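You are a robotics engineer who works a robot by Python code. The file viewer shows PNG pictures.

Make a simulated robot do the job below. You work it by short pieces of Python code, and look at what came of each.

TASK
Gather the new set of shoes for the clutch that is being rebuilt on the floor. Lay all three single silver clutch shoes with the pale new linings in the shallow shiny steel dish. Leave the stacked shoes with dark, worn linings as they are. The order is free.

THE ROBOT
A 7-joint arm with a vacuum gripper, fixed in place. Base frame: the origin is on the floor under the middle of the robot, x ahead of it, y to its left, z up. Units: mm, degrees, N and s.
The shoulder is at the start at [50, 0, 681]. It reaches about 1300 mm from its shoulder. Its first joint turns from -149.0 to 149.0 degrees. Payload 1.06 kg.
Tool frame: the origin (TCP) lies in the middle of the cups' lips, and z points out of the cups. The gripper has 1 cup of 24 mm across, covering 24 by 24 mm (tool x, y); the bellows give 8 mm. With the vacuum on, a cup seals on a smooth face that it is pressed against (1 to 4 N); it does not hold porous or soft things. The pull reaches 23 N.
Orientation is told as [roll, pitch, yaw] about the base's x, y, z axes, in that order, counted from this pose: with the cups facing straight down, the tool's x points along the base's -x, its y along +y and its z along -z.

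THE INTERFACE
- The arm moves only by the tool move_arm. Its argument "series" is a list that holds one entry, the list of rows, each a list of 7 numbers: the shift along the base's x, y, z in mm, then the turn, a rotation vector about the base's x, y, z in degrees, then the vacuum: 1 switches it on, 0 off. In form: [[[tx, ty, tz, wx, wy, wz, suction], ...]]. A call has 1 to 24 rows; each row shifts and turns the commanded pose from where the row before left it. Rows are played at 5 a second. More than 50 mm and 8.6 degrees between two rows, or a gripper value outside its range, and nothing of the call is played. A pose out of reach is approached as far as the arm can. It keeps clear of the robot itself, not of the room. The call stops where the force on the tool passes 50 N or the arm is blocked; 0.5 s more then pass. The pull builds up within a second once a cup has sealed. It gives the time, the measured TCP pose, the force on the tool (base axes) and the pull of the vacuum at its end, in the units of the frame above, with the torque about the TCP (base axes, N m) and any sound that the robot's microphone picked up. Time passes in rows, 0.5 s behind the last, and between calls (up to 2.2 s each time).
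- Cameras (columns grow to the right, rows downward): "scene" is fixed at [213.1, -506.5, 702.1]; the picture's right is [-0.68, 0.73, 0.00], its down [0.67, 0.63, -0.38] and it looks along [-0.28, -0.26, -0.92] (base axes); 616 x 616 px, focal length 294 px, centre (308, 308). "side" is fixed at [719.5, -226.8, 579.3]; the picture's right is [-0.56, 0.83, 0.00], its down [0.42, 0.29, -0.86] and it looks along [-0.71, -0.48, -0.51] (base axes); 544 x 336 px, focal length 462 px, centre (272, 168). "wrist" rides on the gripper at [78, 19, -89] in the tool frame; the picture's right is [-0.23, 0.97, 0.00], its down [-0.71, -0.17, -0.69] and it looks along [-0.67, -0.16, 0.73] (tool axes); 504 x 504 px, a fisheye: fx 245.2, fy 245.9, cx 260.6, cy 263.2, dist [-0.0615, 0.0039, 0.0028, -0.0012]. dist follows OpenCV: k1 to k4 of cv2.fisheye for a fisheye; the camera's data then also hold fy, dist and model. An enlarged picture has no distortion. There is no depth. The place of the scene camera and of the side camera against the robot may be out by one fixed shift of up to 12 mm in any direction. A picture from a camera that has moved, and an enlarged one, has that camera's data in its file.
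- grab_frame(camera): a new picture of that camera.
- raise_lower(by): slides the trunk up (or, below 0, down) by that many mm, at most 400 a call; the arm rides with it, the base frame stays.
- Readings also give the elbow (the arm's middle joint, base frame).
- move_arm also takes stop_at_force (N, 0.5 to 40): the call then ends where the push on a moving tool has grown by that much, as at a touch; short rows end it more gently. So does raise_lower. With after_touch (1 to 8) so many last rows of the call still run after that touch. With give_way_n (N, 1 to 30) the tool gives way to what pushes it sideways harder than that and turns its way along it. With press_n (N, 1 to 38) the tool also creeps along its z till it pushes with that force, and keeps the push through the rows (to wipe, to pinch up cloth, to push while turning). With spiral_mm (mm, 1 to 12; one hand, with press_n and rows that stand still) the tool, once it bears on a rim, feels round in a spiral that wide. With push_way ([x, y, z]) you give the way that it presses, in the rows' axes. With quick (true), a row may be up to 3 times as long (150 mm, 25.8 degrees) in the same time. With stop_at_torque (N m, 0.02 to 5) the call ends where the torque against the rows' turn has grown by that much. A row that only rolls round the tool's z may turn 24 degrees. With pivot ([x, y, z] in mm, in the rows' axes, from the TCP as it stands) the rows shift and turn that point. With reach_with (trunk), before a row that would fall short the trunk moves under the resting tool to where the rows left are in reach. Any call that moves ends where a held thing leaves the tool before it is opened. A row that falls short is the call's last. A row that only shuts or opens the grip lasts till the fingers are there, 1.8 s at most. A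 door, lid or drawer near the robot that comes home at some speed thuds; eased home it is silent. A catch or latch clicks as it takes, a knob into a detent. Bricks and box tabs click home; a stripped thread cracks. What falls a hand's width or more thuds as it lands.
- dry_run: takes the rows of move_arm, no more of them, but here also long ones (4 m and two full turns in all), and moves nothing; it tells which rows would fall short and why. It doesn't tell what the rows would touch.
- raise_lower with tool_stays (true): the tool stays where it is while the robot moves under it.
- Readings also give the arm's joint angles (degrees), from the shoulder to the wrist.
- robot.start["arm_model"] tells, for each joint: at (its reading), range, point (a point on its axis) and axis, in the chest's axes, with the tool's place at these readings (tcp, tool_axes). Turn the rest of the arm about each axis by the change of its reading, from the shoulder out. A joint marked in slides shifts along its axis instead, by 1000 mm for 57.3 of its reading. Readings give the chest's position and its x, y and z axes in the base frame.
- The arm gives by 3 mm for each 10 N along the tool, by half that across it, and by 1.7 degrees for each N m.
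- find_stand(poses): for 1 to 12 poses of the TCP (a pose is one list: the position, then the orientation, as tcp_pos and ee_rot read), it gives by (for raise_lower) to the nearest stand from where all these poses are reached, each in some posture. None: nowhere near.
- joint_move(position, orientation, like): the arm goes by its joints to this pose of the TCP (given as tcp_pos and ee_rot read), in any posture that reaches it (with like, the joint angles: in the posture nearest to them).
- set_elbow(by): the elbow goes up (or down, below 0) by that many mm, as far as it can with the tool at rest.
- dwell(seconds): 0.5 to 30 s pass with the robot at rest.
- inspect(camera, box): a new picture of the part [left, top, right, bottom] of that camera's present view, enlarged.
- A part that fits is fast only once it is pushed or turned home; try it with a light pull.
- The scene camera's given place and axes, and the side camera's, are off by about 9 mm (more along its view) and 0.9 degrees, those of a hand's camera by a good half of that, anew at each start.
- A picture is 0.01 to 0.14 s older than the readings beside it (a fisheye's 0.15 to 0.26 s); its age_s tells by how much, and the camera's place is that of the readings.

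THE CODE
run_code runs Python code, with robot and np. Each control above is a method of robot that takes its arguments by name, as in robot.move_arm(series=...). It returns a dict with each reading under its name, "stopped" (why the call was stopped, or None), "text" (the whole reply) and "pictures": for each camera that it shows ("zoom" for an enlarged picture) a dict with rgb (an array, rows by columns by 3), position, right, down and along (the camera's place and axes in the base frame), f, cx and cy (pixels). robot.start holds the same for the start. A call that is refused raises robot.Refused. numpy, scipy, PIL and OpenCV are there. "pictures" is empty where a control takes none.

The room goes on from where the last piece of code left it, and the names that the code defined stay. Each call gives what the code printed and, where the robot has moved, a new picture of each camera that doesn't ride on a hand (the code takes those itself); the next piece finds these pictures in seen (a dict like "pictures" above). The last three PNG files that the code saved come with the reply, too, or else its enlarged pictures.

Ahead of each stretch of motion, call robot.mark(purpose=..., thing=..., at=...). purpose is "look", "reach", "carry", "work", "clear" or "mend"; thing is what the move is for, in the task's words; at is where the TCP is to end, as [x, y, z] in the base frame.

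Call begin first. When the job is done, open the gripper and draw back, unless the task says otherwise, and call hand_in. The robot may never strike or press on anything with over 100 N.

Request:
begin()

```text
The code runs in /workdir/runs/start0.
t: 0.0
tcp_pos: [-224.5, -527.5, 249.5]
ee_rot: [-0.1, 0.0, 0.0]
wrist_force: [-1.3, 0.2, 0.4]
moment: [-0.01, -0.02, -0.06]
pull: 0.0
joint angles: [117.5, 68.1, 5.3, 3.9, 0.0, -68.1, -117.5]
elbow: [-180.9, -446.2, 478.8]
trunk travel left (down, up): [-176.0, 534.0]
chest position: [0.5, -0.2, 680.4]
chest axes: [[1.0, 0.0002, 0.0], [-0.0002, 1.0, 0.0001], [0.0, -0.0001, 1.0]]
at 0 s; pictures: scene, side
```

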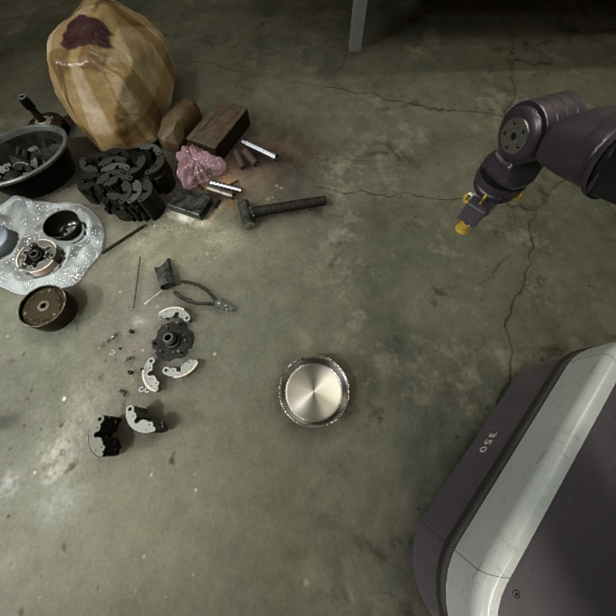

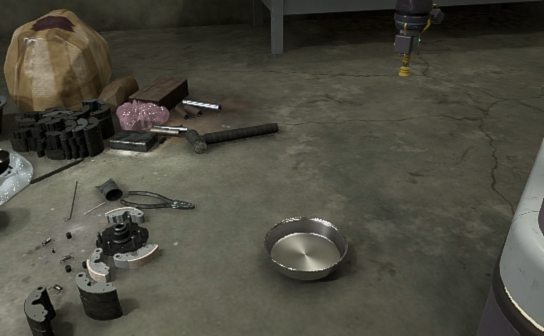

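```python
from PIL import Image
import cv2
print(robot.start.keys())
print(robot.start['arm_model'])
def save(p,name,s=1):
    im=Image.fromarray(np.asarray(p['rgb']).astype(np.uint8))
    if s!=1: im=im.resize((int(im.width*s),int(im.height*s)),Image.LANCZOS)
    im.save(name)
z1=robot.inspect(camera='scene',box=[115,295,220,400])['pictures']['zoom']
z2=robot.inspect(camera='side',box=[75,198,170,293])['pictures']['zoom']
w0=robot.grab_frame(camera='wrist')['pictures']['wrist']
for p in (z1,z2,w0): print({k:(v if k!='rgb' else v.shape) for k,v in p.items()})
save(z1,'z1.png');save(z2,'z2.png');save(w0,'w0.png',1.5)
```

```text
dict_keys(['stopped', 'text', 't', 'tcp_pos', 'ee_rot', 'wrist_force', 'moment', 'pull', 'joint angles', 'elbow', 'trunk travel left (down, up)', 'chest position', 'chest axes', 'pictures', 'arm_model'])
{'at': [117.53, 68.15, 5.29, 3.92, 0.0, -68.14, -117.54], 'range': [[-147.0, 147.0], [38.0, 138.0], [0.0, 18.0], [0.0, 18.0], [-164.0, 164.0], [-115.0, 115.0], [-172.0, 172.0]], 'point': [[50.0, 0.0, -129.9], [50.0, 0.0, 0.1], [-144.0, -372.2, -168.2], [-182.0, -445.0, -201.1], [-182.0, -445.0, -201.1], [-224.9, -527.3, -238.4], [-224.9, -527.3, -303.4]], 'axis': [[0.0, -0.0001, -1.0], [-0.8867, 0.4623, 0.0], [-0.4291, -0.8231, -0.3721], [-0.4291, -0.8231, -0.3721], [-0.4291, -0.8231, -0.3721], [-0.8868, 0.4622, 0.0001], [-0.0001, -0.0001, -1.0]], 'slides': [False, False, True, True, False, False, False], 'tcp': [-224.9, -527.3, -431.4], 'tool_axes': [[-1.0, -0.0002, 0.0001], [-0.0002, 1.0, -0.0001], [-0.0001, -0.0001, -1.0]]}
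{'position': array([ 213.1, -506.5,  702.1]), 'right': array([-0.6838,  0.7297,  0.    ]), 'down': array([ 0.6748,  0.6324, -0.3803]), 'along': array([-0.2775, -0.2601, -0.9248]), 'f': 1724.9, 'cx': 1132.3, 'cy': 76.3, 'age_s': 0.11, 'rgb': (616, 616, 3)}
{'position': array([ 719.5, -226.8,  579.3]), 'right': array([-0.5646,  0.8254,  0.    ]), 'down': array([ 0.4229,  0.2893, -0.8588]), 'along': array([-0.7088, -0.4849, -0.5123]), 'f': 1632.5, 'cx': 800.8, 'cy': -106.1, 'age_s': 0.122, 'rgb': (336, 544, 3)}
{'position': array([-303.1, -508.4,  337.8]), 'right': array([2.344e-01, 9.721e-01, 2.000e-04]), 'down': array([ 0.7088, -0.1711,  0.6844]), 'along': array([ 0.6653, -0.1602, -0.7292]), 'f': 245.2, 'cx': 260.6, 'cy': 263.2, 'fy': 245.9, 'dist': array([-0.0615,  0.0039,  0.0028, -0.0012]), 'model': 'fisheye', 'age_s': 0.193, 'rgb': (504, 504, 3)}
at 0 s; pictures: z1.png, z2.png, w0.png
```

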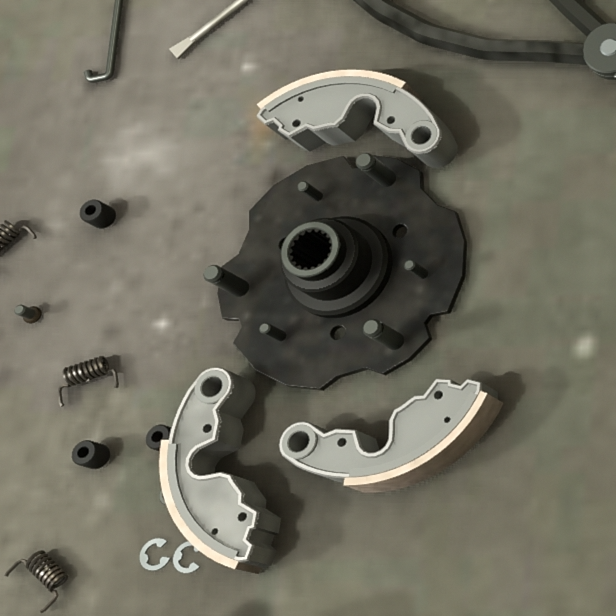

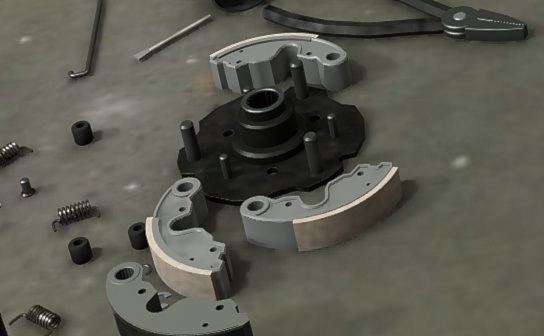

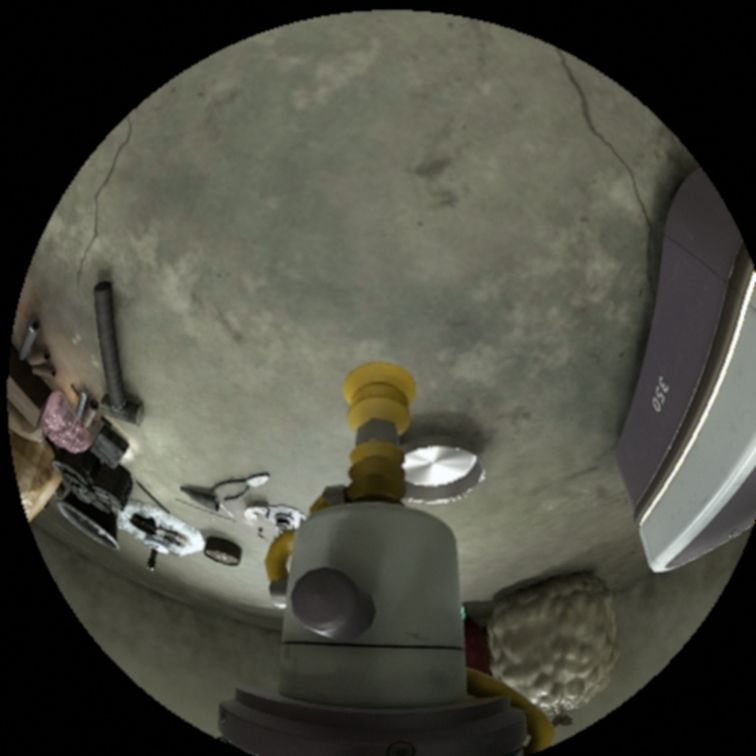

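```python
def zoom(cam,box): return robot.inspect(camera=cam,box=box)['pictures']['zoom']
zc1=zoom('scene',[430,170,530,270])
zc2=zoom('side',[360,35,450,91])
zd1=zoom('scene',[263,340,365,442])
zd2=zoom('side',[250,210,366,282])
save(zc1,'zc1.png');save(zc2,'zc2.png',1.5)
im=Image.new('RGB',(616+544,616));im.paste(Image.fromarray(zd1['rgb']),(0,0));im.paste(Image.fromarray(zd2['rgb']),(616,0));im.save('zd.png')
```

```text
at 0 s; pictures: zc1.png, zc2.png, zd.png
```

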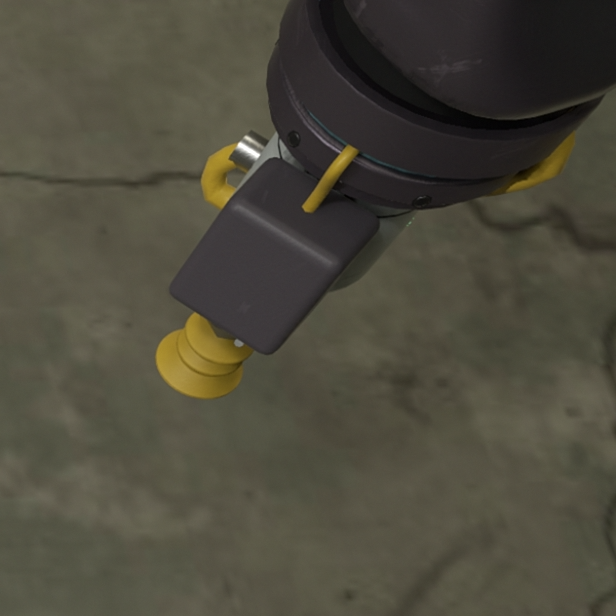

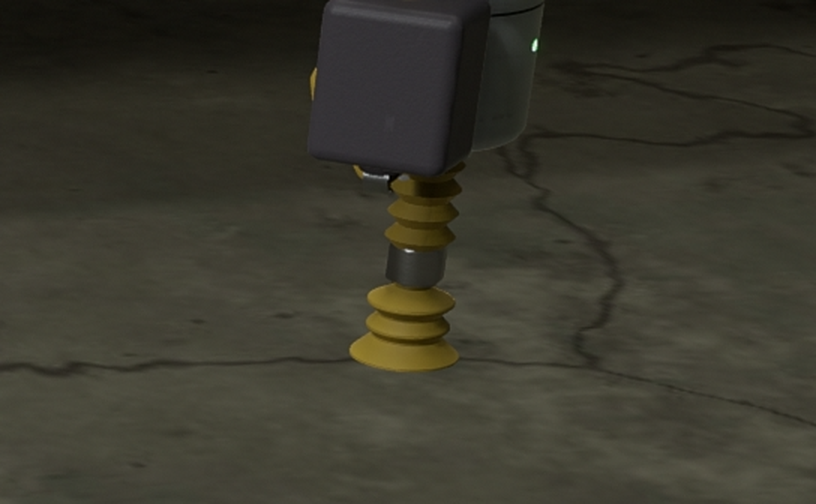

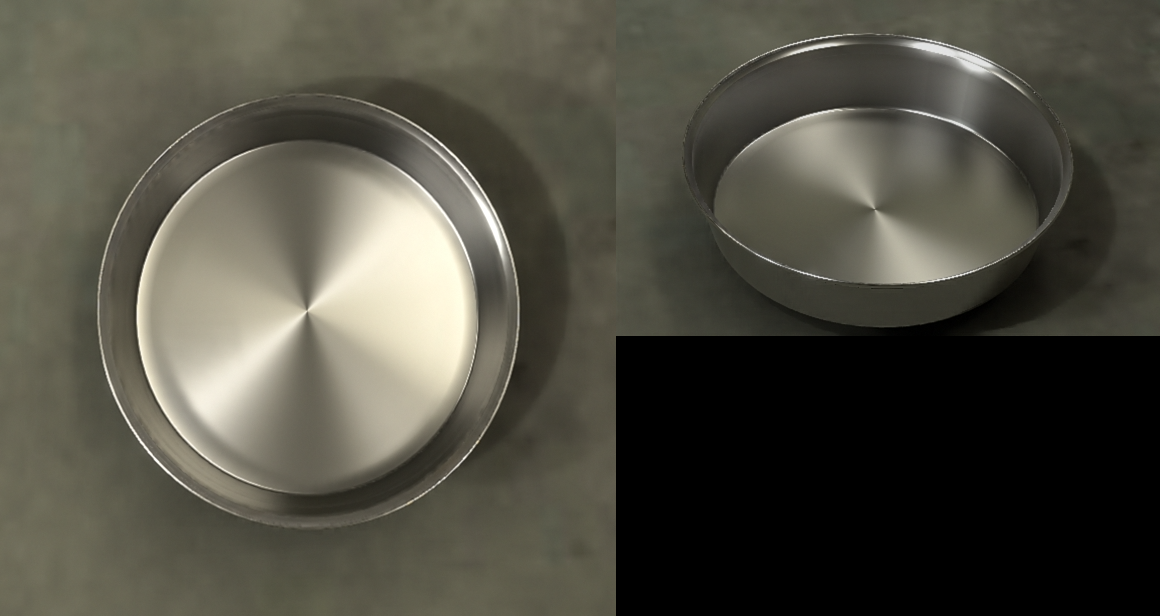

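```python
def ray(p,u,v):
    if p.get('model')=='fisheye':
        K=np.array([[p['f'],0,p['cx']],[0,p['fy'],p['cy']],[0,0,1.]])
        x,y=cv2.fisheye.undistortPoints(np.array([[[u,v]]],float),K,np.array(p['dist'],float))[0,0]
    else: x,y=(u-p['cx'])/p['f'],(v-p['cy'])/p['f']
    d=np.array(p['along'])+x*np.array(p['right'])+y*np.array(p['down'])
    return np.array(p['position'],float),d/np.linalg.norm(d)
def onz(p,u,v,z):
    o,d=ray(p,u,v); return o+d*(z-o[2])/d[2]
def proj(p,X):
    d=np.array(X,float)-p['position']; x,y,z=d@p['right'],d@p['down'],d@p['along']
    if p.get('model')=='fisheye':
        r=np.hypot(x,y);th=np.arctan2(r,z);k=p['dist'];td=th*(1+k[0]*th**2+k[1]*th**4+k[2]*th**6+k[3]*th**8)
        return np.stack([p['cx']+p['f']*td*x/r,p['cy']+p['fy']*td*y/r],-1)
    return np.stack([p['cx']+p['f']*x/z,p['cy']+p['f']*y/z],-1)
def tri(rs):
    A=np.zeros((3,3));b=np.zeros(3)
    for o,d in rs:
        M=np.eye(3)-np.outer(d,d);A+=M;b+=M@o
    X=np.linalg.solve(A,b)
    return X,[round(float(np.linalg.norm(np.cross(X-o,d))),1) for o,d in rs]
np.set_printoptions(precision=1,suppress=True)
T0=np.array(robot.start['tcp_pos'])
print('cup',proj(zc1,T0),proj(zc2,T0)*1.5, tri([ray(zc1,199,363),ray(zc2,404/1.5,353/1.5)]))
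print('dish',tri([ray(zd1,307,311),ray(zd2,875-616,210)]))
F={'A_piv':((421,134),(334,56)),'A_h1':((391,120),(310,53)),'A_h2':((296,123),(233,55)),
'B_piv':((211,385),(184,186)),'B_h1':((207,428),(179,208)),'B_h2':((242,517),(213,249)),'B_h3':((215,531),(192,260)),
'C_piv':((298,441),(257,205)),'C_h1':((341,442),(287,206)),'C_h2':((438,394),(363,174)),'hub':((310,249),(260,99))}
for k,(a,b) in F.items(): print(k,tri([ray(z1,*a),ray(z2,*b)]))
for uv in [(98,311),(519,311),(307,94),(307,529)]: print(onz(zd1,*uv,42))
for uv in [(137,311),(478,311),(307,140),(307,494)]: print(onz(zd1,*uv,2))
```

```text
cup [191.2 397. ] [413.5 340. ] (array([-245.8, -534.5,  239.3]), [1.7, 1.7])
dish (array([ 144. , -548.9,   -1.4]), [2.9, 2.9])
A_piv (array([ 230.4, -904.9,    0.1]), [5.8, 5.8])
A_h1 (array([ 235.4, -920.4,   -1. ]), [5.7, 5.7])
A_h2 (array([ 265.3, -949.3,    2.7]), [3.4, 3.4])
B_piv (array([ 356.8, -879.3,    2.3]), [5.5, 5.5])
B_h1 (array([ 368.8, -867.1,    1.5]), [4.8, 4.8])
B_h2 (array([ 379.5, -826.7,    2.5]), [5.4, 5.4])
B_h3 (array([ 390.1, -830.2,    1.5]), [5.6, 5.6])
C_piv (array([ 345.8, -834. ,    3.6]), [5.8, 5.8])
C_h1 (array([ 335.2, -823.2,    0.2]), [5.3, 5.3])
C_h2 (array([ 295.9, -809. ,    1.2]), [5.9, 5.9])
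hub (array([ 293.3, -890.7,   14.3]), [4.9, 4.9])
[ 201.  -603.6   42. ]
[  97.4 -493.    42. ]
[  91.4 -602.4   42. ]
[ 203.  -499.4   42. ]
[ 190.1 -598.6    2. ]
[ 101.1 -503.6    2. ]
[  97.6 -595.7    2. ]
[ 193.6 -507.1    2. ]
at 0 s; pictures: none, as the robot has not moved
```

```python
def rect(p,x0,x1,y0,y1,z,s):
    # top view: columns = +x, rows = -y
    xs=np.arange(x0,x1,1/s);ys=np.arange(y1,y0,-1/s)
    X,Y=np.meshgrid(xs,ys);P=np.stack([X,Y,np.full_like(X,z)],-1)
    uv=proj(p,P).astype(np.float32)
    return cv2.remap(np.asarray(p['rgb']),uv[...,0],uv[...,1],cv2.INTER_CUBIC)
S0=robot.grab_frame(camera='scene')['pictures']['scene'];D0=robot.grab_frame(camera='side')['pictures']['side']
ims=[rect(p,-600,500,-1200,-250,0,0.6) for p in (S0,D0,w0)]
Image.fromarray(np.hstack(ims)).save('r.png')
Image.fromarray(rect(z1,200,420,-980,-770,22,4.5)).save('r1.png')
zw=zoom('wrist',[150,310,230,370]);print({k:(v if k!='rgb' else v.shape) for k,v in zw.items()});save(zw,'zw.png')
```

```text
{'position': array([-303.1, -508.4,  337.8]), 'right': array([0.2, 1. , 0. ]), 'down': array([ 0.7, -0.2,  0.7]), 'along': array([ 0.7, -0.2, -0.7]), 'f': 1225.6, 'cx': 659.7, 'cy': -185.1, 'age_s': 0.193, 'rgb': (504, 504, 3)}
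at 0 s; pictures: r.png, r1.png, zw.png
```

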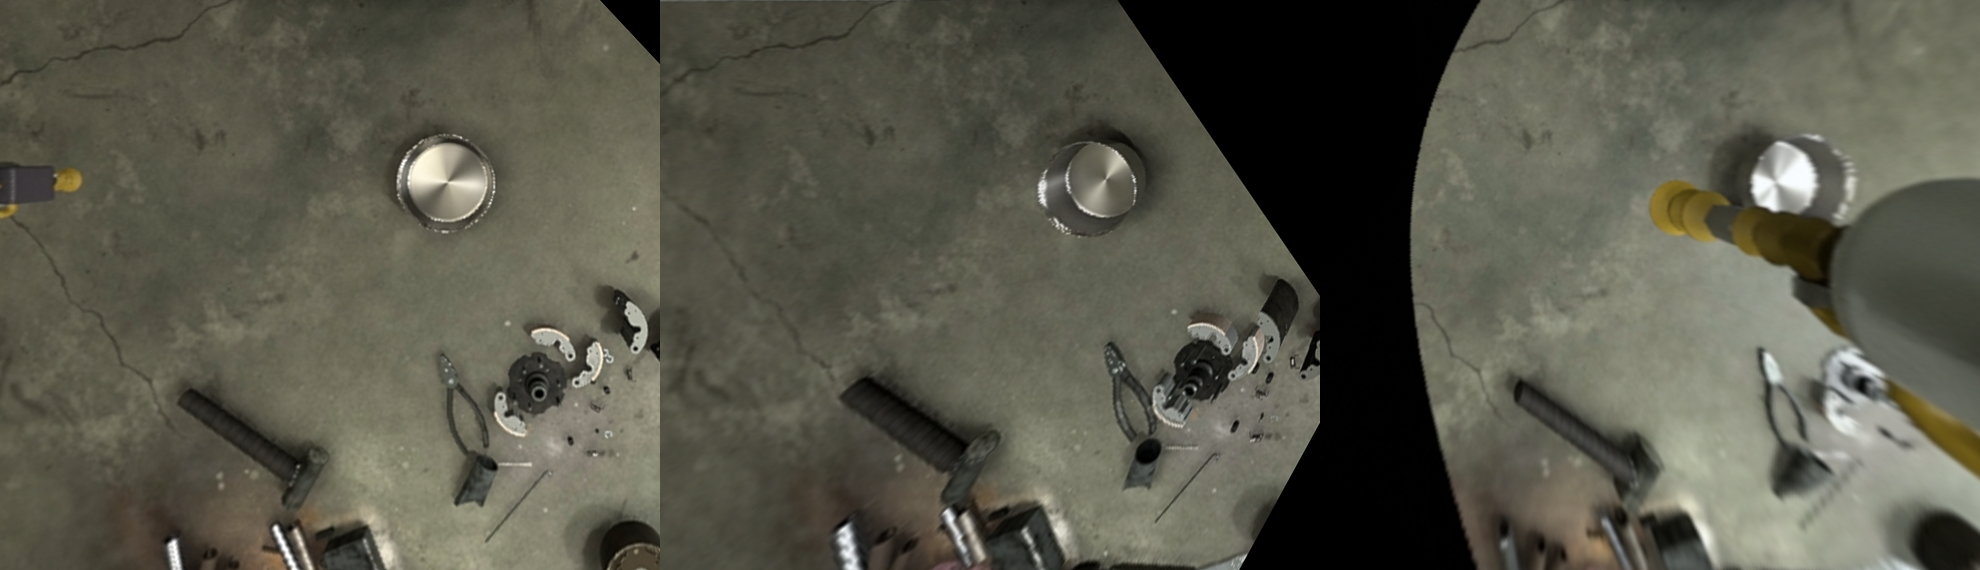

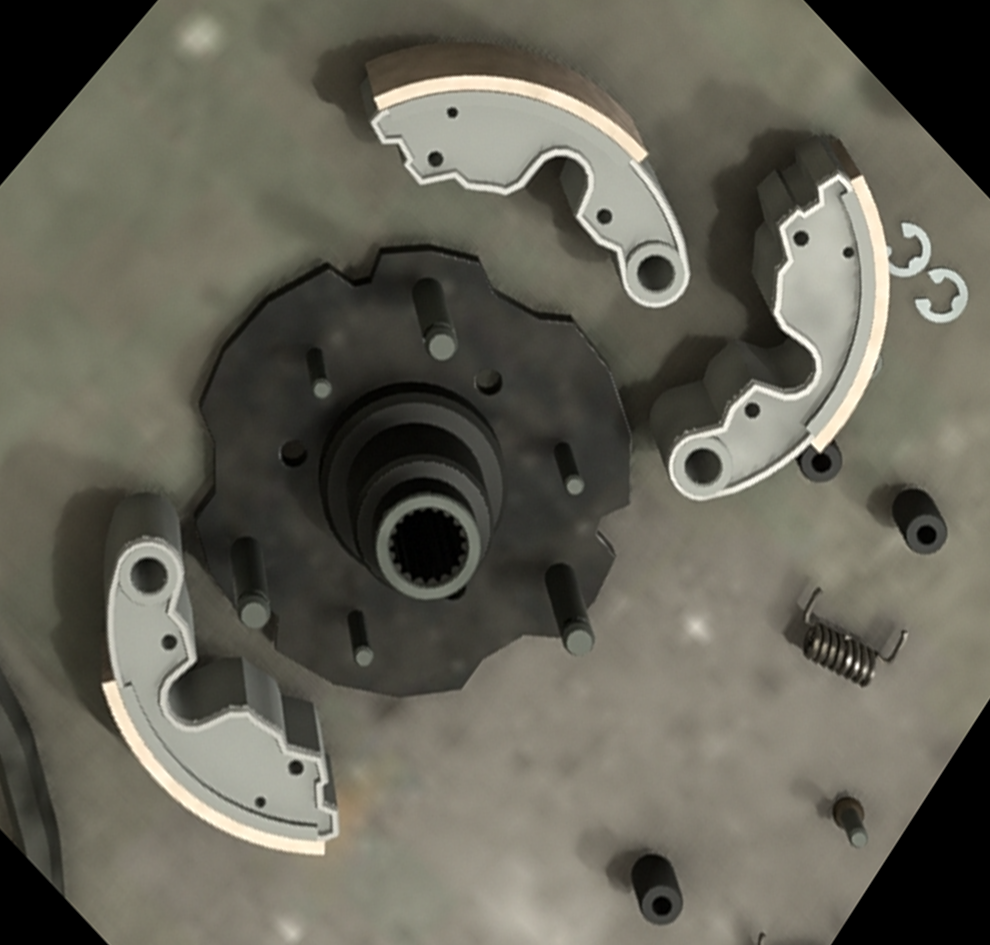

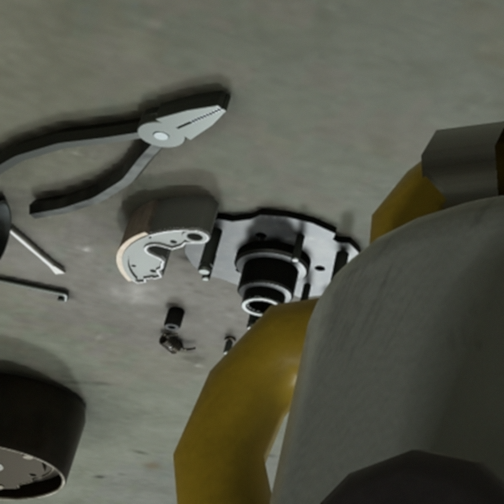

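```python
def rect(p,x0,x1,y0,y1,z,s):
    xs=x0+np.arange(int(round((x1-x0)*s)))/s;ys=y1-np.arange(int(round((y1-y0)*s)))/s
    X,Y=np.meshgrid(xs,ys);P=np.stack([X,Y,np.full_like(X,z)],-1)
    uv=(proj(p,P)-0.5).astype(np.float32)
    return cv2.remap(np.asarray(p['rgb']),uv[...,0],uv[...,1],cv2.INTER_CUBIC)
def zoom_at(cam,base,P,half,minw=None):
    P=np.array(P,float)
    c=np.array([[P[0]+a*half,P[1]+b*half,P[2]] for a in(-1,0,1) for b in (-1,0,1)])
    uv=proj(base,c);H,W=base['rgb'].shape[:2]
    l,t=uv.min(0);r,b=uv.max(0)
    if l<0 or t<0 or r>W or b>H: return None
    return zoom(cam,[int(l),int(t),int(np.ceil(r)),int(np.ceil(b))])
def hp(im,s1=2.0,s2=10):
    g=cv2.cvtColor(im,cv2.COLOR_RGB2GRAY).astype(np.float32);g=np.log(g+10)
    return cv2.GaussianBlur(g,(0,0),s1)-cv2.GaussianBlur(g,(0,0),s2)
def match(pa,pb,P,h=40,m=25,s=1.0):
    x,y,z=P
    A=hp(rect(pa,x-h-m,x+h+m,y-h-m,y+h+m,z,s));B=hp(rect(pb,x-h-m,x+h+m,y-h-m,y+h+m,z,s))
    k=int(m*s);R=cv2.matchTemplate(B,A[k:-k,k:-k],cv2.TM_CCOEFF_NORMED)
    _,mx,_,(j,i)=cv2.minMaxLoc(R)
    if not(0<i<R.shape[0]-1 and 0<j<R.shape[1]-1): return None,0
    dj=0.5*(R[i,j-1]-R[i,j+1])/(R[i,j-1]-2*R[i,j]+R[i,j+1]);di=0.5*(R[i-1,j]-R[i+1,j])/(R[i-1,j]-2*R[i,j]+R[i+1,j])
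    return np.array([x+(j+dj-k)/s,y-(i+di-k)/s,z]),mx
pts=[(-250,-470),(-60,-480),(-230,-750),(-130,-720),(-420,-330),(-250,-330),(90,-390),(0,-700),(120,-730),(-40,-850),(-370,-850),(300,-650),(-130,-580),(330,-560),(240,-450),(-30,-330),(60,-900),(240,-740),(-520,-950)]
floor_obs=[]
for q in pts:
    P=np.array([*q,0.])
    a=zoom_at('scene',S0,P,75);b=zoom_at('side',D0,P,75);c=zoom_at('wrist',w0,P,75) if q[0]<130 else None
    out=[]
    for nm,p in (('side',b),('wrist',c)):
        if p is None or a is None: out.append(None);continue
        Q,sc=match(a,p,P,h=38,m=30)
        out.append((None if Q is None else (Q-P)[:2],round(sc,2)))
        if Q is not None: floor_obs.append((P,a,nm,p,Q,sc))
    print(q,out)
zwc=zoom('wrist',[212,222,296,306]);save(zwc,'zwc.png',2);print(proj(zwc,T0)*2)
```

```text
(-250, -470) [(array([16.8,  7.3]), 0.99), (array([12.3, -0.1]), 0.99)]
(-60, -480) [(array([11.9,  8.7]), 0.97), (array([ 5.9, -0.4]), 0.96)]
(-230, -750) [(array([24.3, 17.3]), 0.96), (array([10.4,  8.8]), 0.97)]
(-130, -720) [(array([20.1, 16.1]), 0.97), (array([7. , 7.3]), 0.98)]
(-420, -330) [(array([16.3,  2.2]), 0.99), None]
(-250, -330) [(array([11.8,  3.5]), 0.97), (array([12.9, -4.6]), 0.96)]
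(90, -390) [(array([7.1, 7.8]), 0.99), (array([ 1.6, -2.7]), 0.97)]
(0, -700) [(array([15.8, 15.6]), 0.96), (array([2.6, 6.1]), 0.85)]
(120, -730) [(array([13.3, 17. ]), 0.96), (array([23. , -1.6]), 0.28)]
(-40, -850) [(array([20.6, 21.7]), 0.95), (array([ 2.7, 11. ]), 0.96)]
(-370, -850) [(None, 0), (array([16.1, 13.2]), 0.98)]
(300, -650) [(array([ 8.1, 14.9]), 0.97), None]
(-130, -580) [(array([16.3, 10.8]), 0.96), (array([7.6, 2.6]), 0.96)]
(330, -560) [None, None]
(240, -450) [None, None]
(-30, -330) [(array([7.5, 5.5]), 0.97), (array([ 5.8, -4.6]), 0.96)]
(60, -900) [(array([18.7, 23.8]), 0.96), (array([-1.1, 12.3]), 0.96)]
(240, -740) [(array([10.9, 18.1]), 0.97), None]
(-520, -950) [(None, 0), (array([19.1,  0.1]), 0.15)]
[580.7 459. ]
at 0 s; pictures: zwc.png
```

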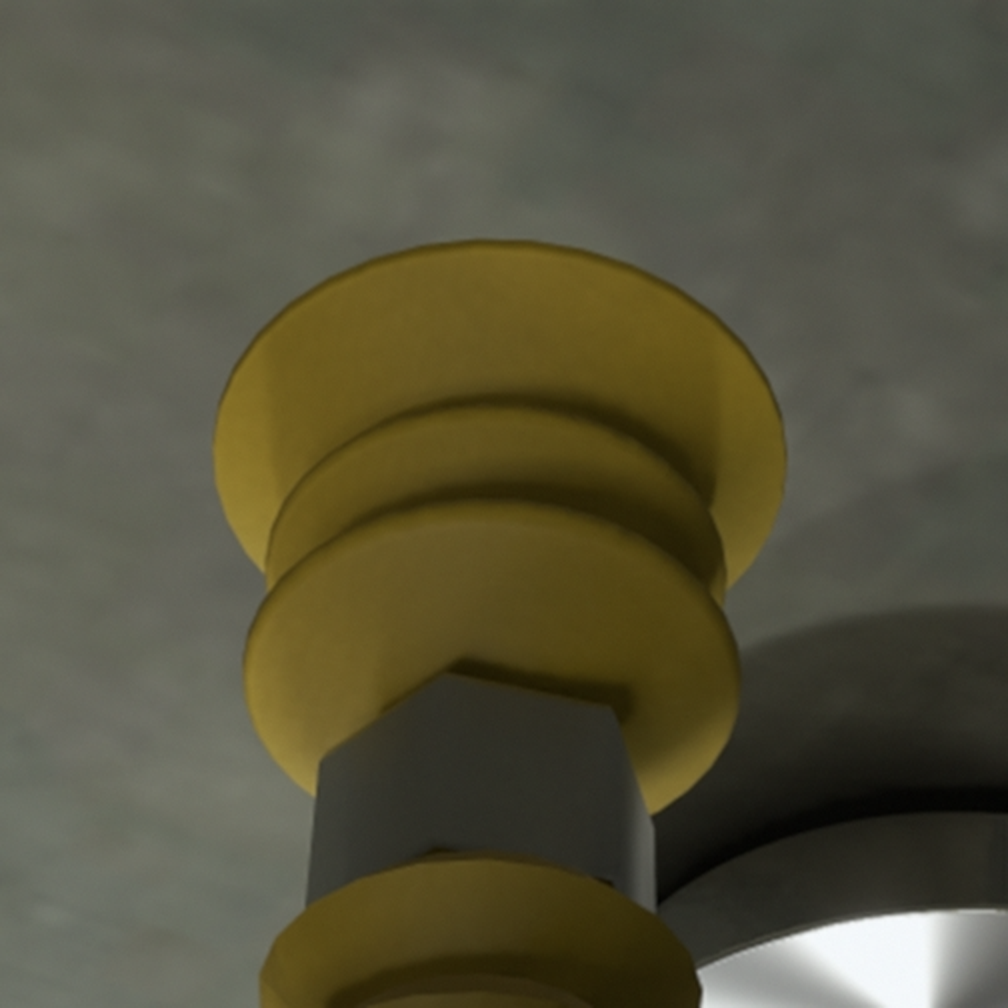

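```python
from scipy.optimize import least_squares
from scipy.spatial.transform import Rotation as Ro
def corr(p,e):
    R=np.stack([p['right'],p['down'],p['along']],1)
    U,_,V=np.linalg.svd(R);R=U@V
    R2=R@Ro.from_rotvec(np.radians(e[3:6])).as_matrix()
    q=dict(p);q['position']=p['position']+R@e[:3];q['right'],q['down'],q['along']=R2.T
    return q
def rim_pts(p,c,angs,rmax):
    im=np.asarray(p['rgb']).astype(np.float32)
    yel=(im[...,0]-im[...,2])/(im.sum(-1)+20)
    out=[]
    for a in np.radians(angs):
        r=np.arange(0,rmax,0.1);u=c[0]+r*np.cos(a);v=c[1]+r*np.sin(a)
        s=cv2.remap(yel,(u-0.5).astype(np.float32)[None],(v-0.5).astype(np.float32)[None],cv2.INTER_LINEAR)[0]
        i=np.where(s>0.2)[0][-1];out.append((u[i],v[i]))
    return np.array(out)
cup_obs=[('wrist',zwc,T0,rim_pts(zwc,(250,230),np.arange(160,381,10),170)),
 ('scene',zc1,T0,rim_pts(zc1,(199,363),np.arange(15,215,12),55)),
 ('side',zc2,T0,rim_pts(zc2,(269,235),np.arange(5,176,10),45))]
feat_obs=[[('scene',z1,a),('side',z2,b)] for a,b in F.values()]
FO=[('scene',a,proj(a,P),nm,p,proj(p,Q)) for P,a,nm,p,Q,sc in floor_obs if sc>0.9]
IDX={'scene':0,'side':6,'wrist':12}
def C(nm,p,x=None):
    x=E if x is None else x
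    return corr(p,x[IDX[nm]:IDX[nm]+6])
def res(x,verbose=False):
    r=[]
    r1=np.concatenate([(onz(C(n1,a,x),*ua,0)-onz(C(n2,b,x),*ub,0))[:2] for n1,a,ua,n2,b,ub in FO])
    r2=[]
    for nm,p,T,uv in cup_obs:
        q=C(nm,p,x);rr=[]
        for u,v in uv:
            X=onz(q,u,v,T[2]+0.3);d=X-q['position'];d/=np.linalg.norm(d)
            rr.append((np.linalg.norm((X-T)[:2])-x[18]))
        r2.append(np.array(rr))
    r3=[]
    for f in feat_obs:
        rs=[ray(C(n,p,x),*uv) for n,p,uv in f];X,_=tri(rs)
        for o,d in rs: r3+=list(np.cross(X-o,d))
    pr=np.r_[x[0:3]/9,x[3:6]/0.7,x[6:9]/9,x[9:12]/0.7,x[12:15]/4,x[15:18]/0.4,(x[18]-12)/0.15]
    if verbose: print('floor',np.std(r1).round(2),'cup',[(r.mean().round(2),r.std().round(2)) for r in r2],'feat',np.std(r3).round(2))
    return np.r_[r1/0.4,np.concatenate([r/(0.15 if o[0]=='wrist' else 1.0) for r,o in zip(r2,cup_obs)]),np.array(r3)/0.5,pr]
def res0(x):
    # coarse start: cup centres
    r=res(x);n=len(FO)*2;m=sum(len(o[3]) for o in cup_obs)
    c=np.r_[(proj(C('wrist',zwc,x),T0)-[250,229])/3,(proj(C('scene',zc1,x),T0)-[199,363])/2,(proj(C('side',zc2,x),T0)-[269.3,235.3])/2]
    return np.r_[r[:n],c,r[n+m:]]
E=np.zeros(19);E[18]=12
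E=least_squares(res0,E).x
sol=least_squares(res,E);E=sol.x;res(E,True)
np.set_printoptions(precision=2,suppress=True)
print(E[:18].reshape(3,6),E[18]);print(np.sqrt(np.diag(np.linalg.inv(sol.jac.T@sol.jac)))[:18].reshape(3,6))
for k,(a,b) in F.items(): print(k,tri([ray(C('scene',z1),*a),ray(C('side',z2),*b)]))
print('dish',tri([ray(C('scene',zd1),307,311),ray(C('side',zd2),875-616,210)]))
```

```text
floor 0.2 cup [(np.float64(0.02), np.float64(0.04)), (np.float64(-0.05), np.float64(0.11)), (np.float64(0.11), np.float64(0.13))] feat 0.46
[[ 7.34  2.03  7.85 -0.4  -0.43  0.21]
 [ 0.78  0.5   1.96  0.49 -0.07  0.84]
 [ 3.77 -0.32 -5.84 -0.13 -0.11 -0.24]] 12.464903863538861
[[1.72 1.44 0.75 0.07 0.12 0.24]
 [4.35 0.96 1.42 0.04 0.23 0.13]
 [0.4  0.12 0.32 0.05 0.19 0.19]]
A_piv (array([ 233.68, -890.84,   20.2 ]), [0.4, 0.4])
A_h1 (array([ 238.52, -905.77,   19.32]), [0.2, 0.2])
A_h2 (array([ 267.54, -933.87,   23.32]), [2.2, 2.2])
B_piv (array([ 356.34, -868.08,   20.37]), [0.0, 0.0])
B_h1 (array([ 368.08, -856.37,   19.32]), [0.6, 0.6])
B_h2 (array([ 378.6 , -817.51,   19.36]), [0.1, 0.1])
B_h3 (array([ 388.95, -821.04,   18.42]), [0.2, 0.2])
C_piv (array([ 345.72, -824.24,   20.84]), [0.5, 0.5])
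C_h1 (array([ 335.39, -813.62,   17.49]), [0.1, 0.1])
C_h2 (array([ 297.04, -799.57,   18.49]), [0.8, 0.8])
hub (array([ 294.47, -878.14,   32.88]), [0.6, 0.6])
dish (array([ 149.06, -546.31,   11.82]), [0.0, 0.0])
at 0 s; pictures: none, as the robot has not moved
```

```python
from PIL import ImageDraw
def gridview(p,x0,x1,y0,y1,z,s,step=10):
    im=Image.fromarray(rect(p,x0,x1,y0,y1,z,s));d=ImageDraw.Draw(im)
    for x in range(int(np.ceil(x0/step))*step,int(x1),step):
        d.text(((x-x0)*s+2,2),str(x),fill=(255,255,0))
        for y in range(int(np.ceil(y0/step))*step,int(y1),step):
            u,v=(x-x0)*s,(y1-y)*s;d.line([u-2,v,u+2,v],fill=(255,0,0));d.line([u,v-2,u,v+2],fill=(255,0,0))
    for y in range(int(np.ceil(y0/step))*step,int(y1),step): d.text((2,(y1-y)*s),str(y),fill=(255,255,0))
    return im
gridview(C('scene',z1),215,415,-960,-770,20,6).save('r1.png')
# dish circles
def fitc(obs,z0,r0):
    def f(x): return [np.linalg.norm(onz(C(n,p),u,v,x[2])[:2]-x[:2])-x[3] for n,p,uvs in obs for u,v in uvs]
    s=least_squares(f,[149,-546,z0,r0]);return s.x,s.fun
print(fitc([('scene',zd1,[(98,311),(519,311),(307,94),(307,529)]),('side',zd2,[(682-616,160),(1073-616,160),(870-616,33),(880-616,286)])],45,77))
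print(fitc([('scene',zd1,[(137,311),(478,311),(307,140),(307,494)]),('side',zd2,[(870-616,108),(714-616,205),(1038-616,205),(960-616,125),(780-616,128)])],5,65))
zd3=zoom('wrist',[258,285,330,345]);save(zd3,'zd3.png',1.5)
print(proj(C('wrist',zd3),[149.06,-546.31,11.8])*1.5,proj(C('wrist',zd3),[149.06,-546.31,2])*1.5)
zd4=zoom('side',[250,212,366,290]);save(zd4,'zd4.png',2)
```

```text
(array([ 149.12, -546.28,   42.2 ,   75.05]), array([-0.38, -0.1 , -0.23, -0.16,  0.21, -0.06,  0.37,  0.36]))
(array([ 148.72, -545.96,   12.02,   63.55]), array([ 0.16, -0.58,  0.11, -0.1 ,  0.05,  0.3 ,  0.24,  0.6 , -0.79]))
[310.59 289.03] [307.12 254.64]
at 0 s; pictures: r1.png, zd3.png, zd4.png
```

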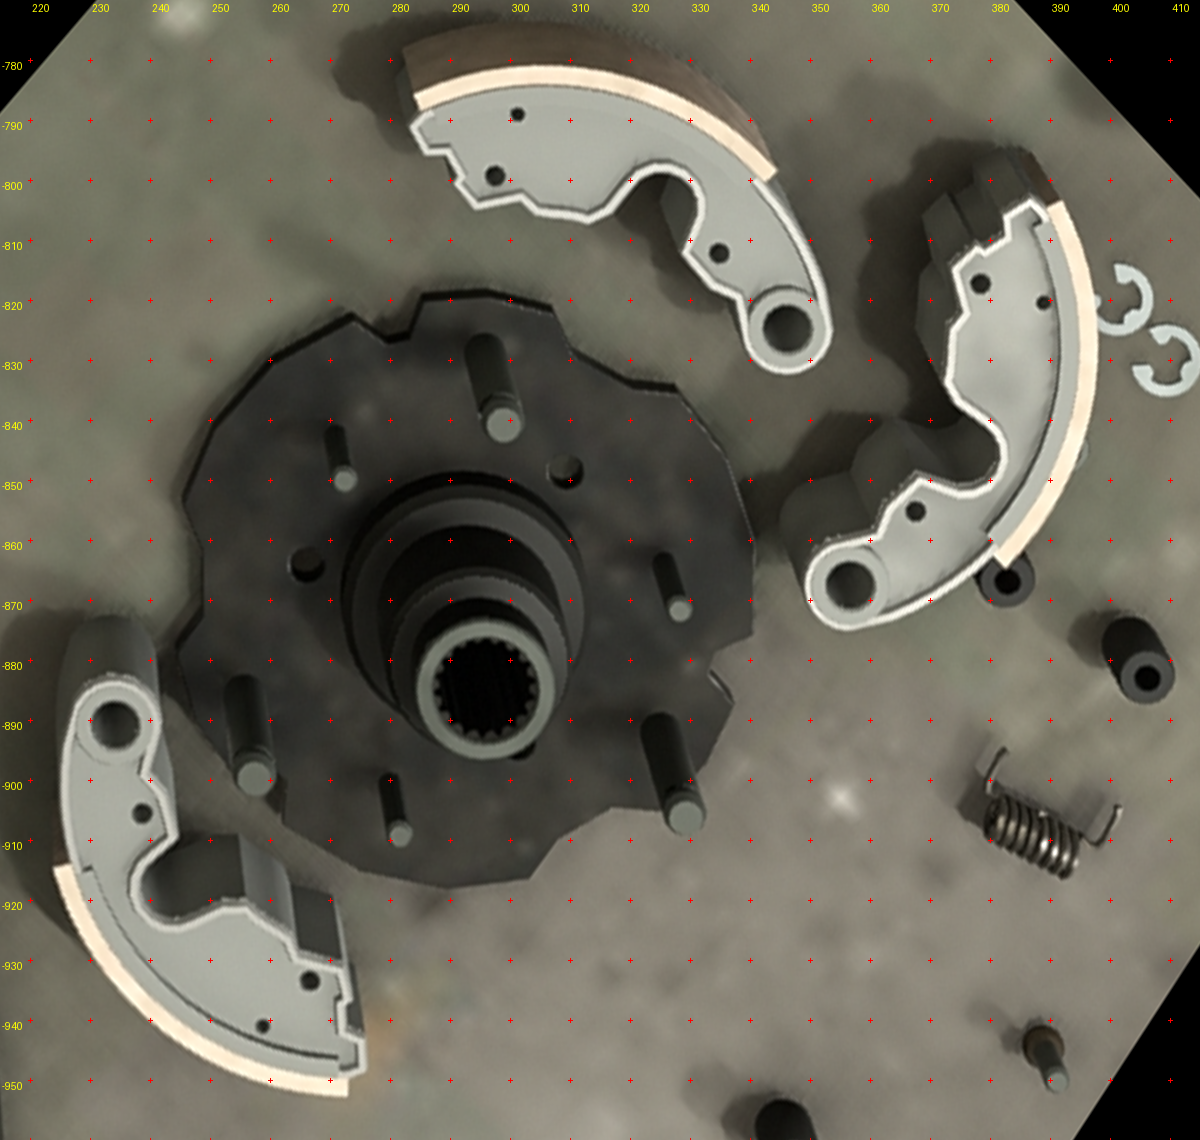

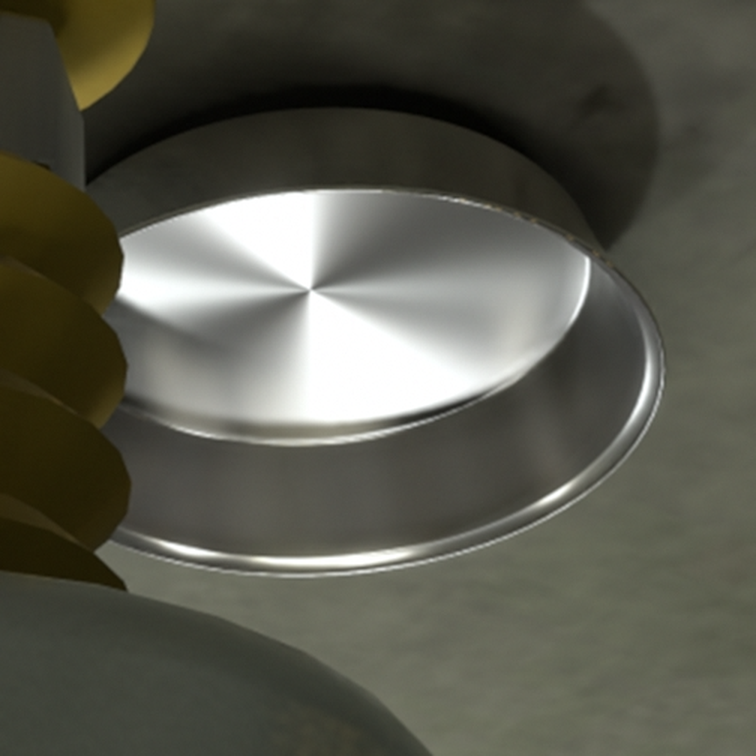

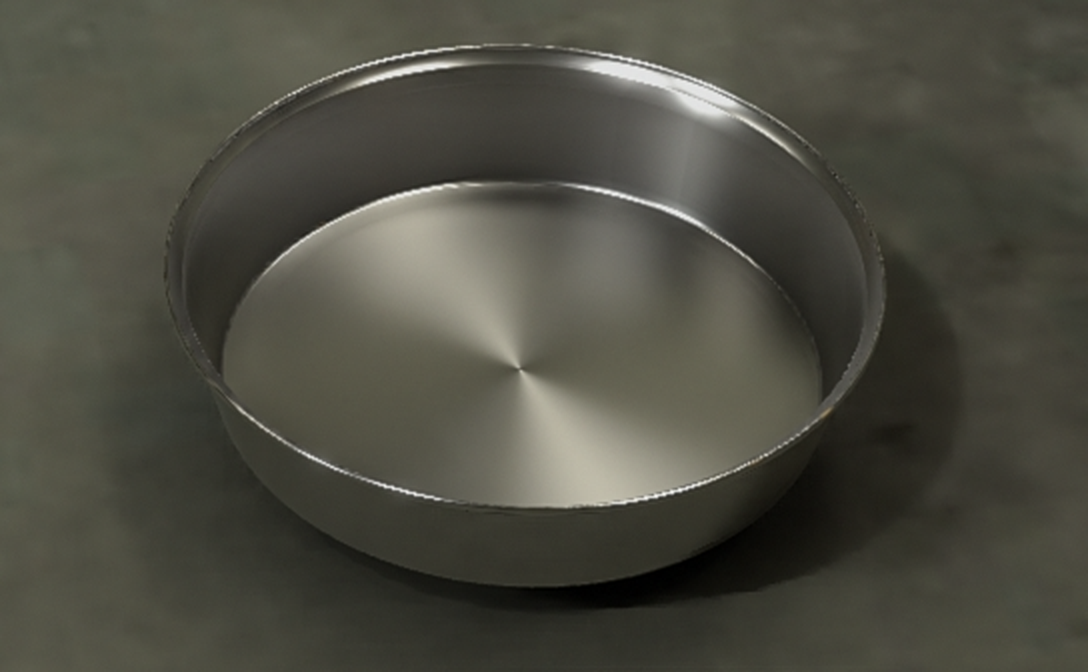

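```python
px=lambda L:np.array([(215+u/6,-770-v/6) for u,v in L])
outC=px([(414,95),(470,73),(540,64),(610,70),(680,95),(740,135),(778,172),(772,182),(800,220),(820,270),(833,330),(822,362),(790,376),(755,362),(742,330),(737,300),(708,287),(682,251),(697,212),(690,183),(662,172),(635,183),(610,213),(588,224),(535,217),(520,203),(475,209),(455,185),(448,155),(425,155),(410,127),(420,110)])
holes={'C':px([(787,328),(719,253),(495,176),(517,114)]),'B':px([(850,585),(916,511),(981,284),(1043,302)]),'A':px([(115,724),(142,813),(310,981),(263,1026)])}
def rigid(a,b):
    ca,cb=a.mean(0),b.mean(0);H=(a-ca).T@(b-cb);th=np.arctan2(H[0,1]-H[1,0],H[0,0]+H[1,1]);R=R2(np.degrees(th));return np.degrees(th),cb-R@ca
def R2(d): c,s=np.cos(np.radians(d)),np.sin(np.radians(d));return np.array([[c,-s],[s,c]])
def dens(P,n=8): return np.concatenate([np.linspace(a,b,n,endpoint=False) for a,b in zip(P,np.roll(P,-1,0))])
from scipy.optimize import minimize
from scipy.spatial.distance import cdist
dC=dens(outC,20)
g=minimize(lambda x:-np.linalg.norm(dC-x,axis=1).min(),[310,-794],method='Nelder-Mead');print(g.x,g.fun)
gC=np.array([310.5,-794.0]);shape=dens(outC,5)-gC;hl=holes['C']-gC
pose={k:rigid(hl,h) for k,h in holes.items()};print(pose)
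DC=np.array([149.,-546.2])
def lay(x): return [shape@R2(pose[k][0]+x[3*i+2]).T+x[3*i:3*i+2] for i,k in enumerate('CBA')]
def clear(x):
    L=lay(x);return np.array([63-np.linalg.norm(l,axis=1).max() for l in L]+[cdist(L[i],L[j]).min() for i,j in((0,1),(1,2),(0,2))])
best=None
for a0 in (0,):
    x0=np.array([-10,40,18, 40,-10,-12, -28,-30,-12.,4])
    s=minimize(lambda x:-x[9]+0.0005*(x[2]**2+x[5]**2+x[8]**2),x0,constraints={'type':'ineq','fun':lambda x:clear(x)-x[9]},method='SLSQP',options={'maxiter':300});print(s.x,clear(s.x))
LAY=s.x
im=Image.new('RGB',(700,700),'white');d=ImageDraw.Draw(im);d.ellipse([350-63*5,350-63*5,350+63*5,350+63*5],outline='black')
for l in lay(LAY): d.polygon([(350+5*a,350-5*b) for a,b in l],outline='blue')
im.save('lay.png')
zs1=zoom('scene',[80,365,183,468]);zs2=zoom('side',[10,246,156,336]);save(zs1,'zs1.png');save(zs2,'zs2.png',1.5)
print('box',tri([ray(C('scene',zc1),172,292),ray(C('side',zc2),310/1.5,155/1.5)])[0]-T0,tri([ray(C('scene',zc1),268,352),ray(C('side',zc2),442/1.5,173/1.5)])[0]-T0)
print(robot.dry_run(series=[[[*(np.array([310.5,-794,80])-T0),0,0,0,0],[0,0,-62,0,0,0,0],[0,0,70,0,0,0,0],[-170,290,0,0,0,15,0],[0,0,-58,0,0,0,0],[0,0,50,0,0,0,0],[110,-430,0,0,0,0,0],[0,0,-62,0,0,0,0]]])['text'])
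```

```text
[-2.23e+46 -4.82e+46] -5.310104340697432e+46
{'C': (np.float64(0.0), array([ 310.5, -794. ])), 'B': (np.float64(-86.20509683589596), array([ 384.56, -829.87])), 'A': (np.float64(154.40228824901058), array([ 252.77, -932.82]))}
[-11.02  40.99  20.97  40.92 -11.12 -12.48 -30.19 -29.74 -12.9    7.44] [7.44 7.44 7.44 7.44 7.44 7.44]
box [ 38.9  -14.57  55.54] [37.85 14.71 55.45]
would fall short: row 4, 5, 6, 7 (row 4: the arm would meet the robot's body; short by 109.0 mm and 5.0 degrees; another posture of the arm reaches the last pose; with reach_with the robot looks for a place from which the rows are in reach)
at 0 s; pictures: scene, side, lay.png, zs1.png, zs2.png
```

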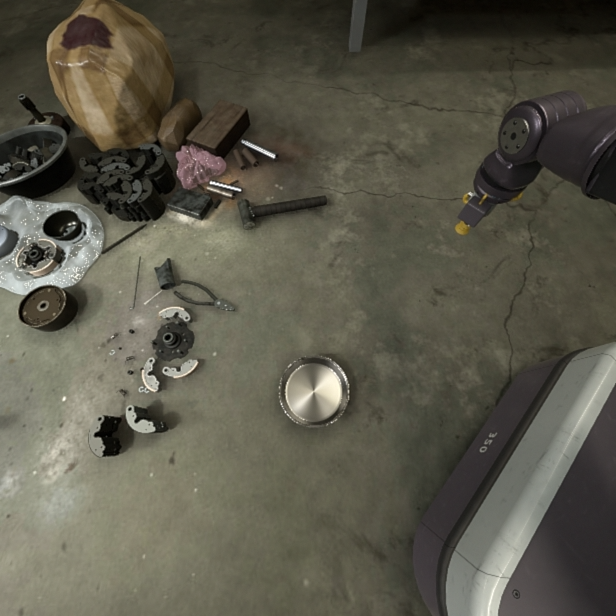

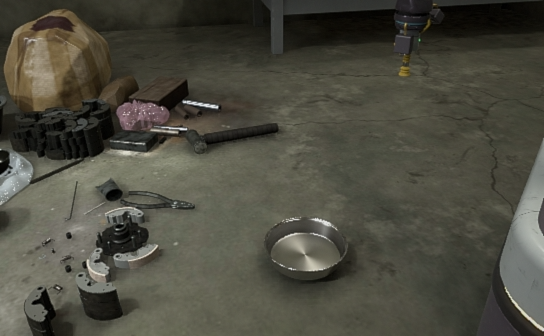

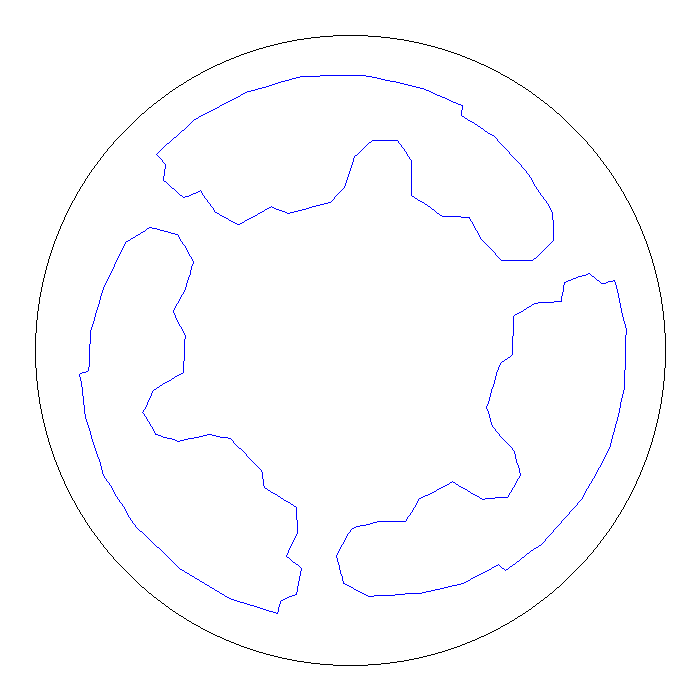

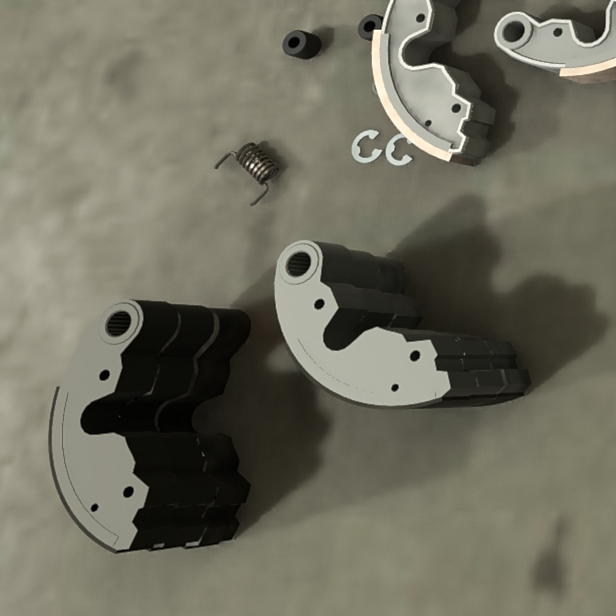

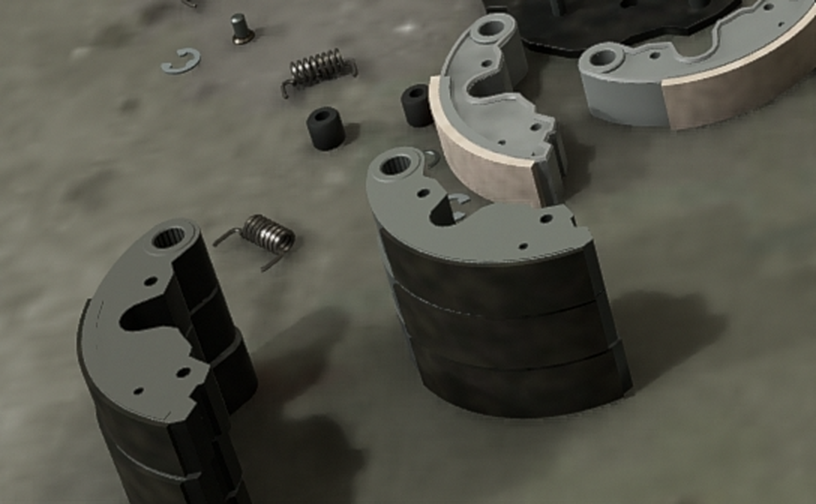

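```python
place={k:(DC+LAY[3*i:3*i+2],LAY[3*i+2]) for i,k in enumerate('CBA')};print(place)
ps=[]
for k in 'CBA':
    ps+=[[*pose[k][1],15,0,0,0],[*pose[k][1],90,0,0,0],[*place[k][0],26,0,0,place[k][1]],[*place[k][0],95,0,0,place[k][1]]]
ps=[[float(v) for v in p] for p in ps]
print(robot.find_stand(poses=ps))
for p in ps: print(np.round(p),robot.find_stand(poses=[p])['text'])
print('stack',tri([ray(C('scene',zs1),298,263),ray(C('side',zs2),396/1.5,166/1.5)]),tri([ray(C('scene',zs1),414,356),ray(C('side',zs2),546/1.5,219/1.5)]))
```

```text
{'C': (array([ 137.98, -505.21]), np.float64(20.9721813793858)), 'B': (array([ 189.92, -557.32]), np.float64(-12.480729791808477)), 'A': (array([ 118.81, -575.94]), np.float64(-12.903417498636173))}
{'stopped': None, 'text': 'by: None', 'by': None, 'pictures': {}}
[ 310. -794.   15.    0.    0.    0.] by: -100.0
[ 310. -794.   90.    0.    0.    0.] by: -100.0
[ 138. -505.   26.    0.    0.   21.] by: None
[ 138. -505.   95.    0.    0.   21.] by: -100.0
[ 385. -830.   15.    0.    0.    0.] by: -100.0
[ 385. -830.   90.    0.    0.    0.] by: -100.0
[ 190. -557.   26.    0.    0.  -12.] by: -100.0
[ 190. -557.   95.    0.    0.  -12.] by: -100.0
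[ 253. -933.   15.    0.    0.    0.] by: -100.0
[ 253. -933.   90.    0.    0.    0.] by: -100.0
[ 119. -576.   26.    0.    0.  -13.] by: -100.0
[ 119. -576.   95.    0.    0.  -13.] by: 0.0
stack (array([ 436.23, -795.17,   59.97]), [0.4, 0.4]) (array([ 426.46, -741.36,   60.23]), [0.3, 0.3])
at 0 s; pictures: scene, side
```

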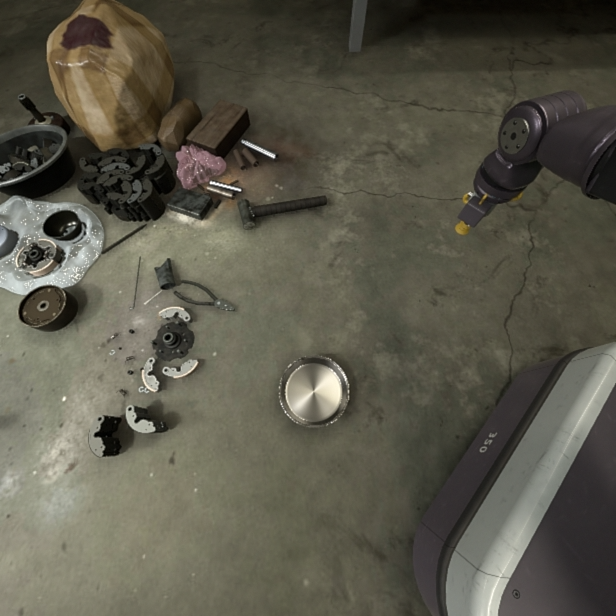

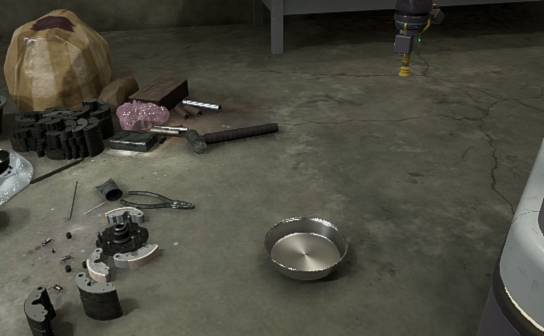

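```python
for p in [(138,-505,30),(138,-505,45),(138,-505,60),(140,-515,30),(142,-525,30),(144,-535,30),(182,-519,30),(109,-532,30),(130,-460,95),(125,-430,95),(125,-430,130),(310,-794,150),(250,-700,60)]:
    r=np.hypot(p[0]-50,p[1])
    print(p,robot.find_stand(poses=[[*map(float,p),0,0,0]])['text'],[round(float(np.degrees(np.arctan2(681+b-193-p[2],r))),1) for b in (0,-100,-140)])
print(robot.dry_run(series=[[[*(np.array([138,-505,249])-T0),0,0,0,0]]+[[0,0,-10,0,0,0,0]]*20])['text'])
```

```text
(138, -505, 30) by: None [41.8, 34.9, 31.8]
(138, -505, 45) by: -100.0 [40.8, 33.8, 30.6]
(138, -505, 60) by: -100.0 [39.9, 32.6, 29.3]
(140, -515, 30) by: None [41.2, 34.4, 31.3]
(142, -525, 30) by: None [40.7, 33.9, 30.8]
(144, -535, 30) by: -100.0 [40.1, 33.4, 30.3]
(182, -519, 30) by: None [40.5, 33.8, 30.7]
(109, -532, 30) by: -100.0 [40.6, 33.8, 30.7]
(130, -460, 95) by: -100.0 [40.1, 32.1, 28.5]
(125, -430, 95) by: None [42.0, 33.9, 30.1]
(125, -430, 130) by: -100.0 [39.4, 30.6, 26.5]
(310, -794, 150) by: -100.0 [22.0, 15.9, 13.3]
(250, -700, 60) by: 0.0 [30.5, 24.3, 21.6]
would fall short: row 12, 13, 14, 15, 16, 17, 18, 19, 20, 21 (row 12: the arm would meet the robot's body; short by 6.0 mm and 0.0 degrees; the last pose is in reach with the trunk moved by -100.0 mm; with reach_with the robot looks for a place from which the rows are in reach)
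at 0 s; pictures: scene, side
```

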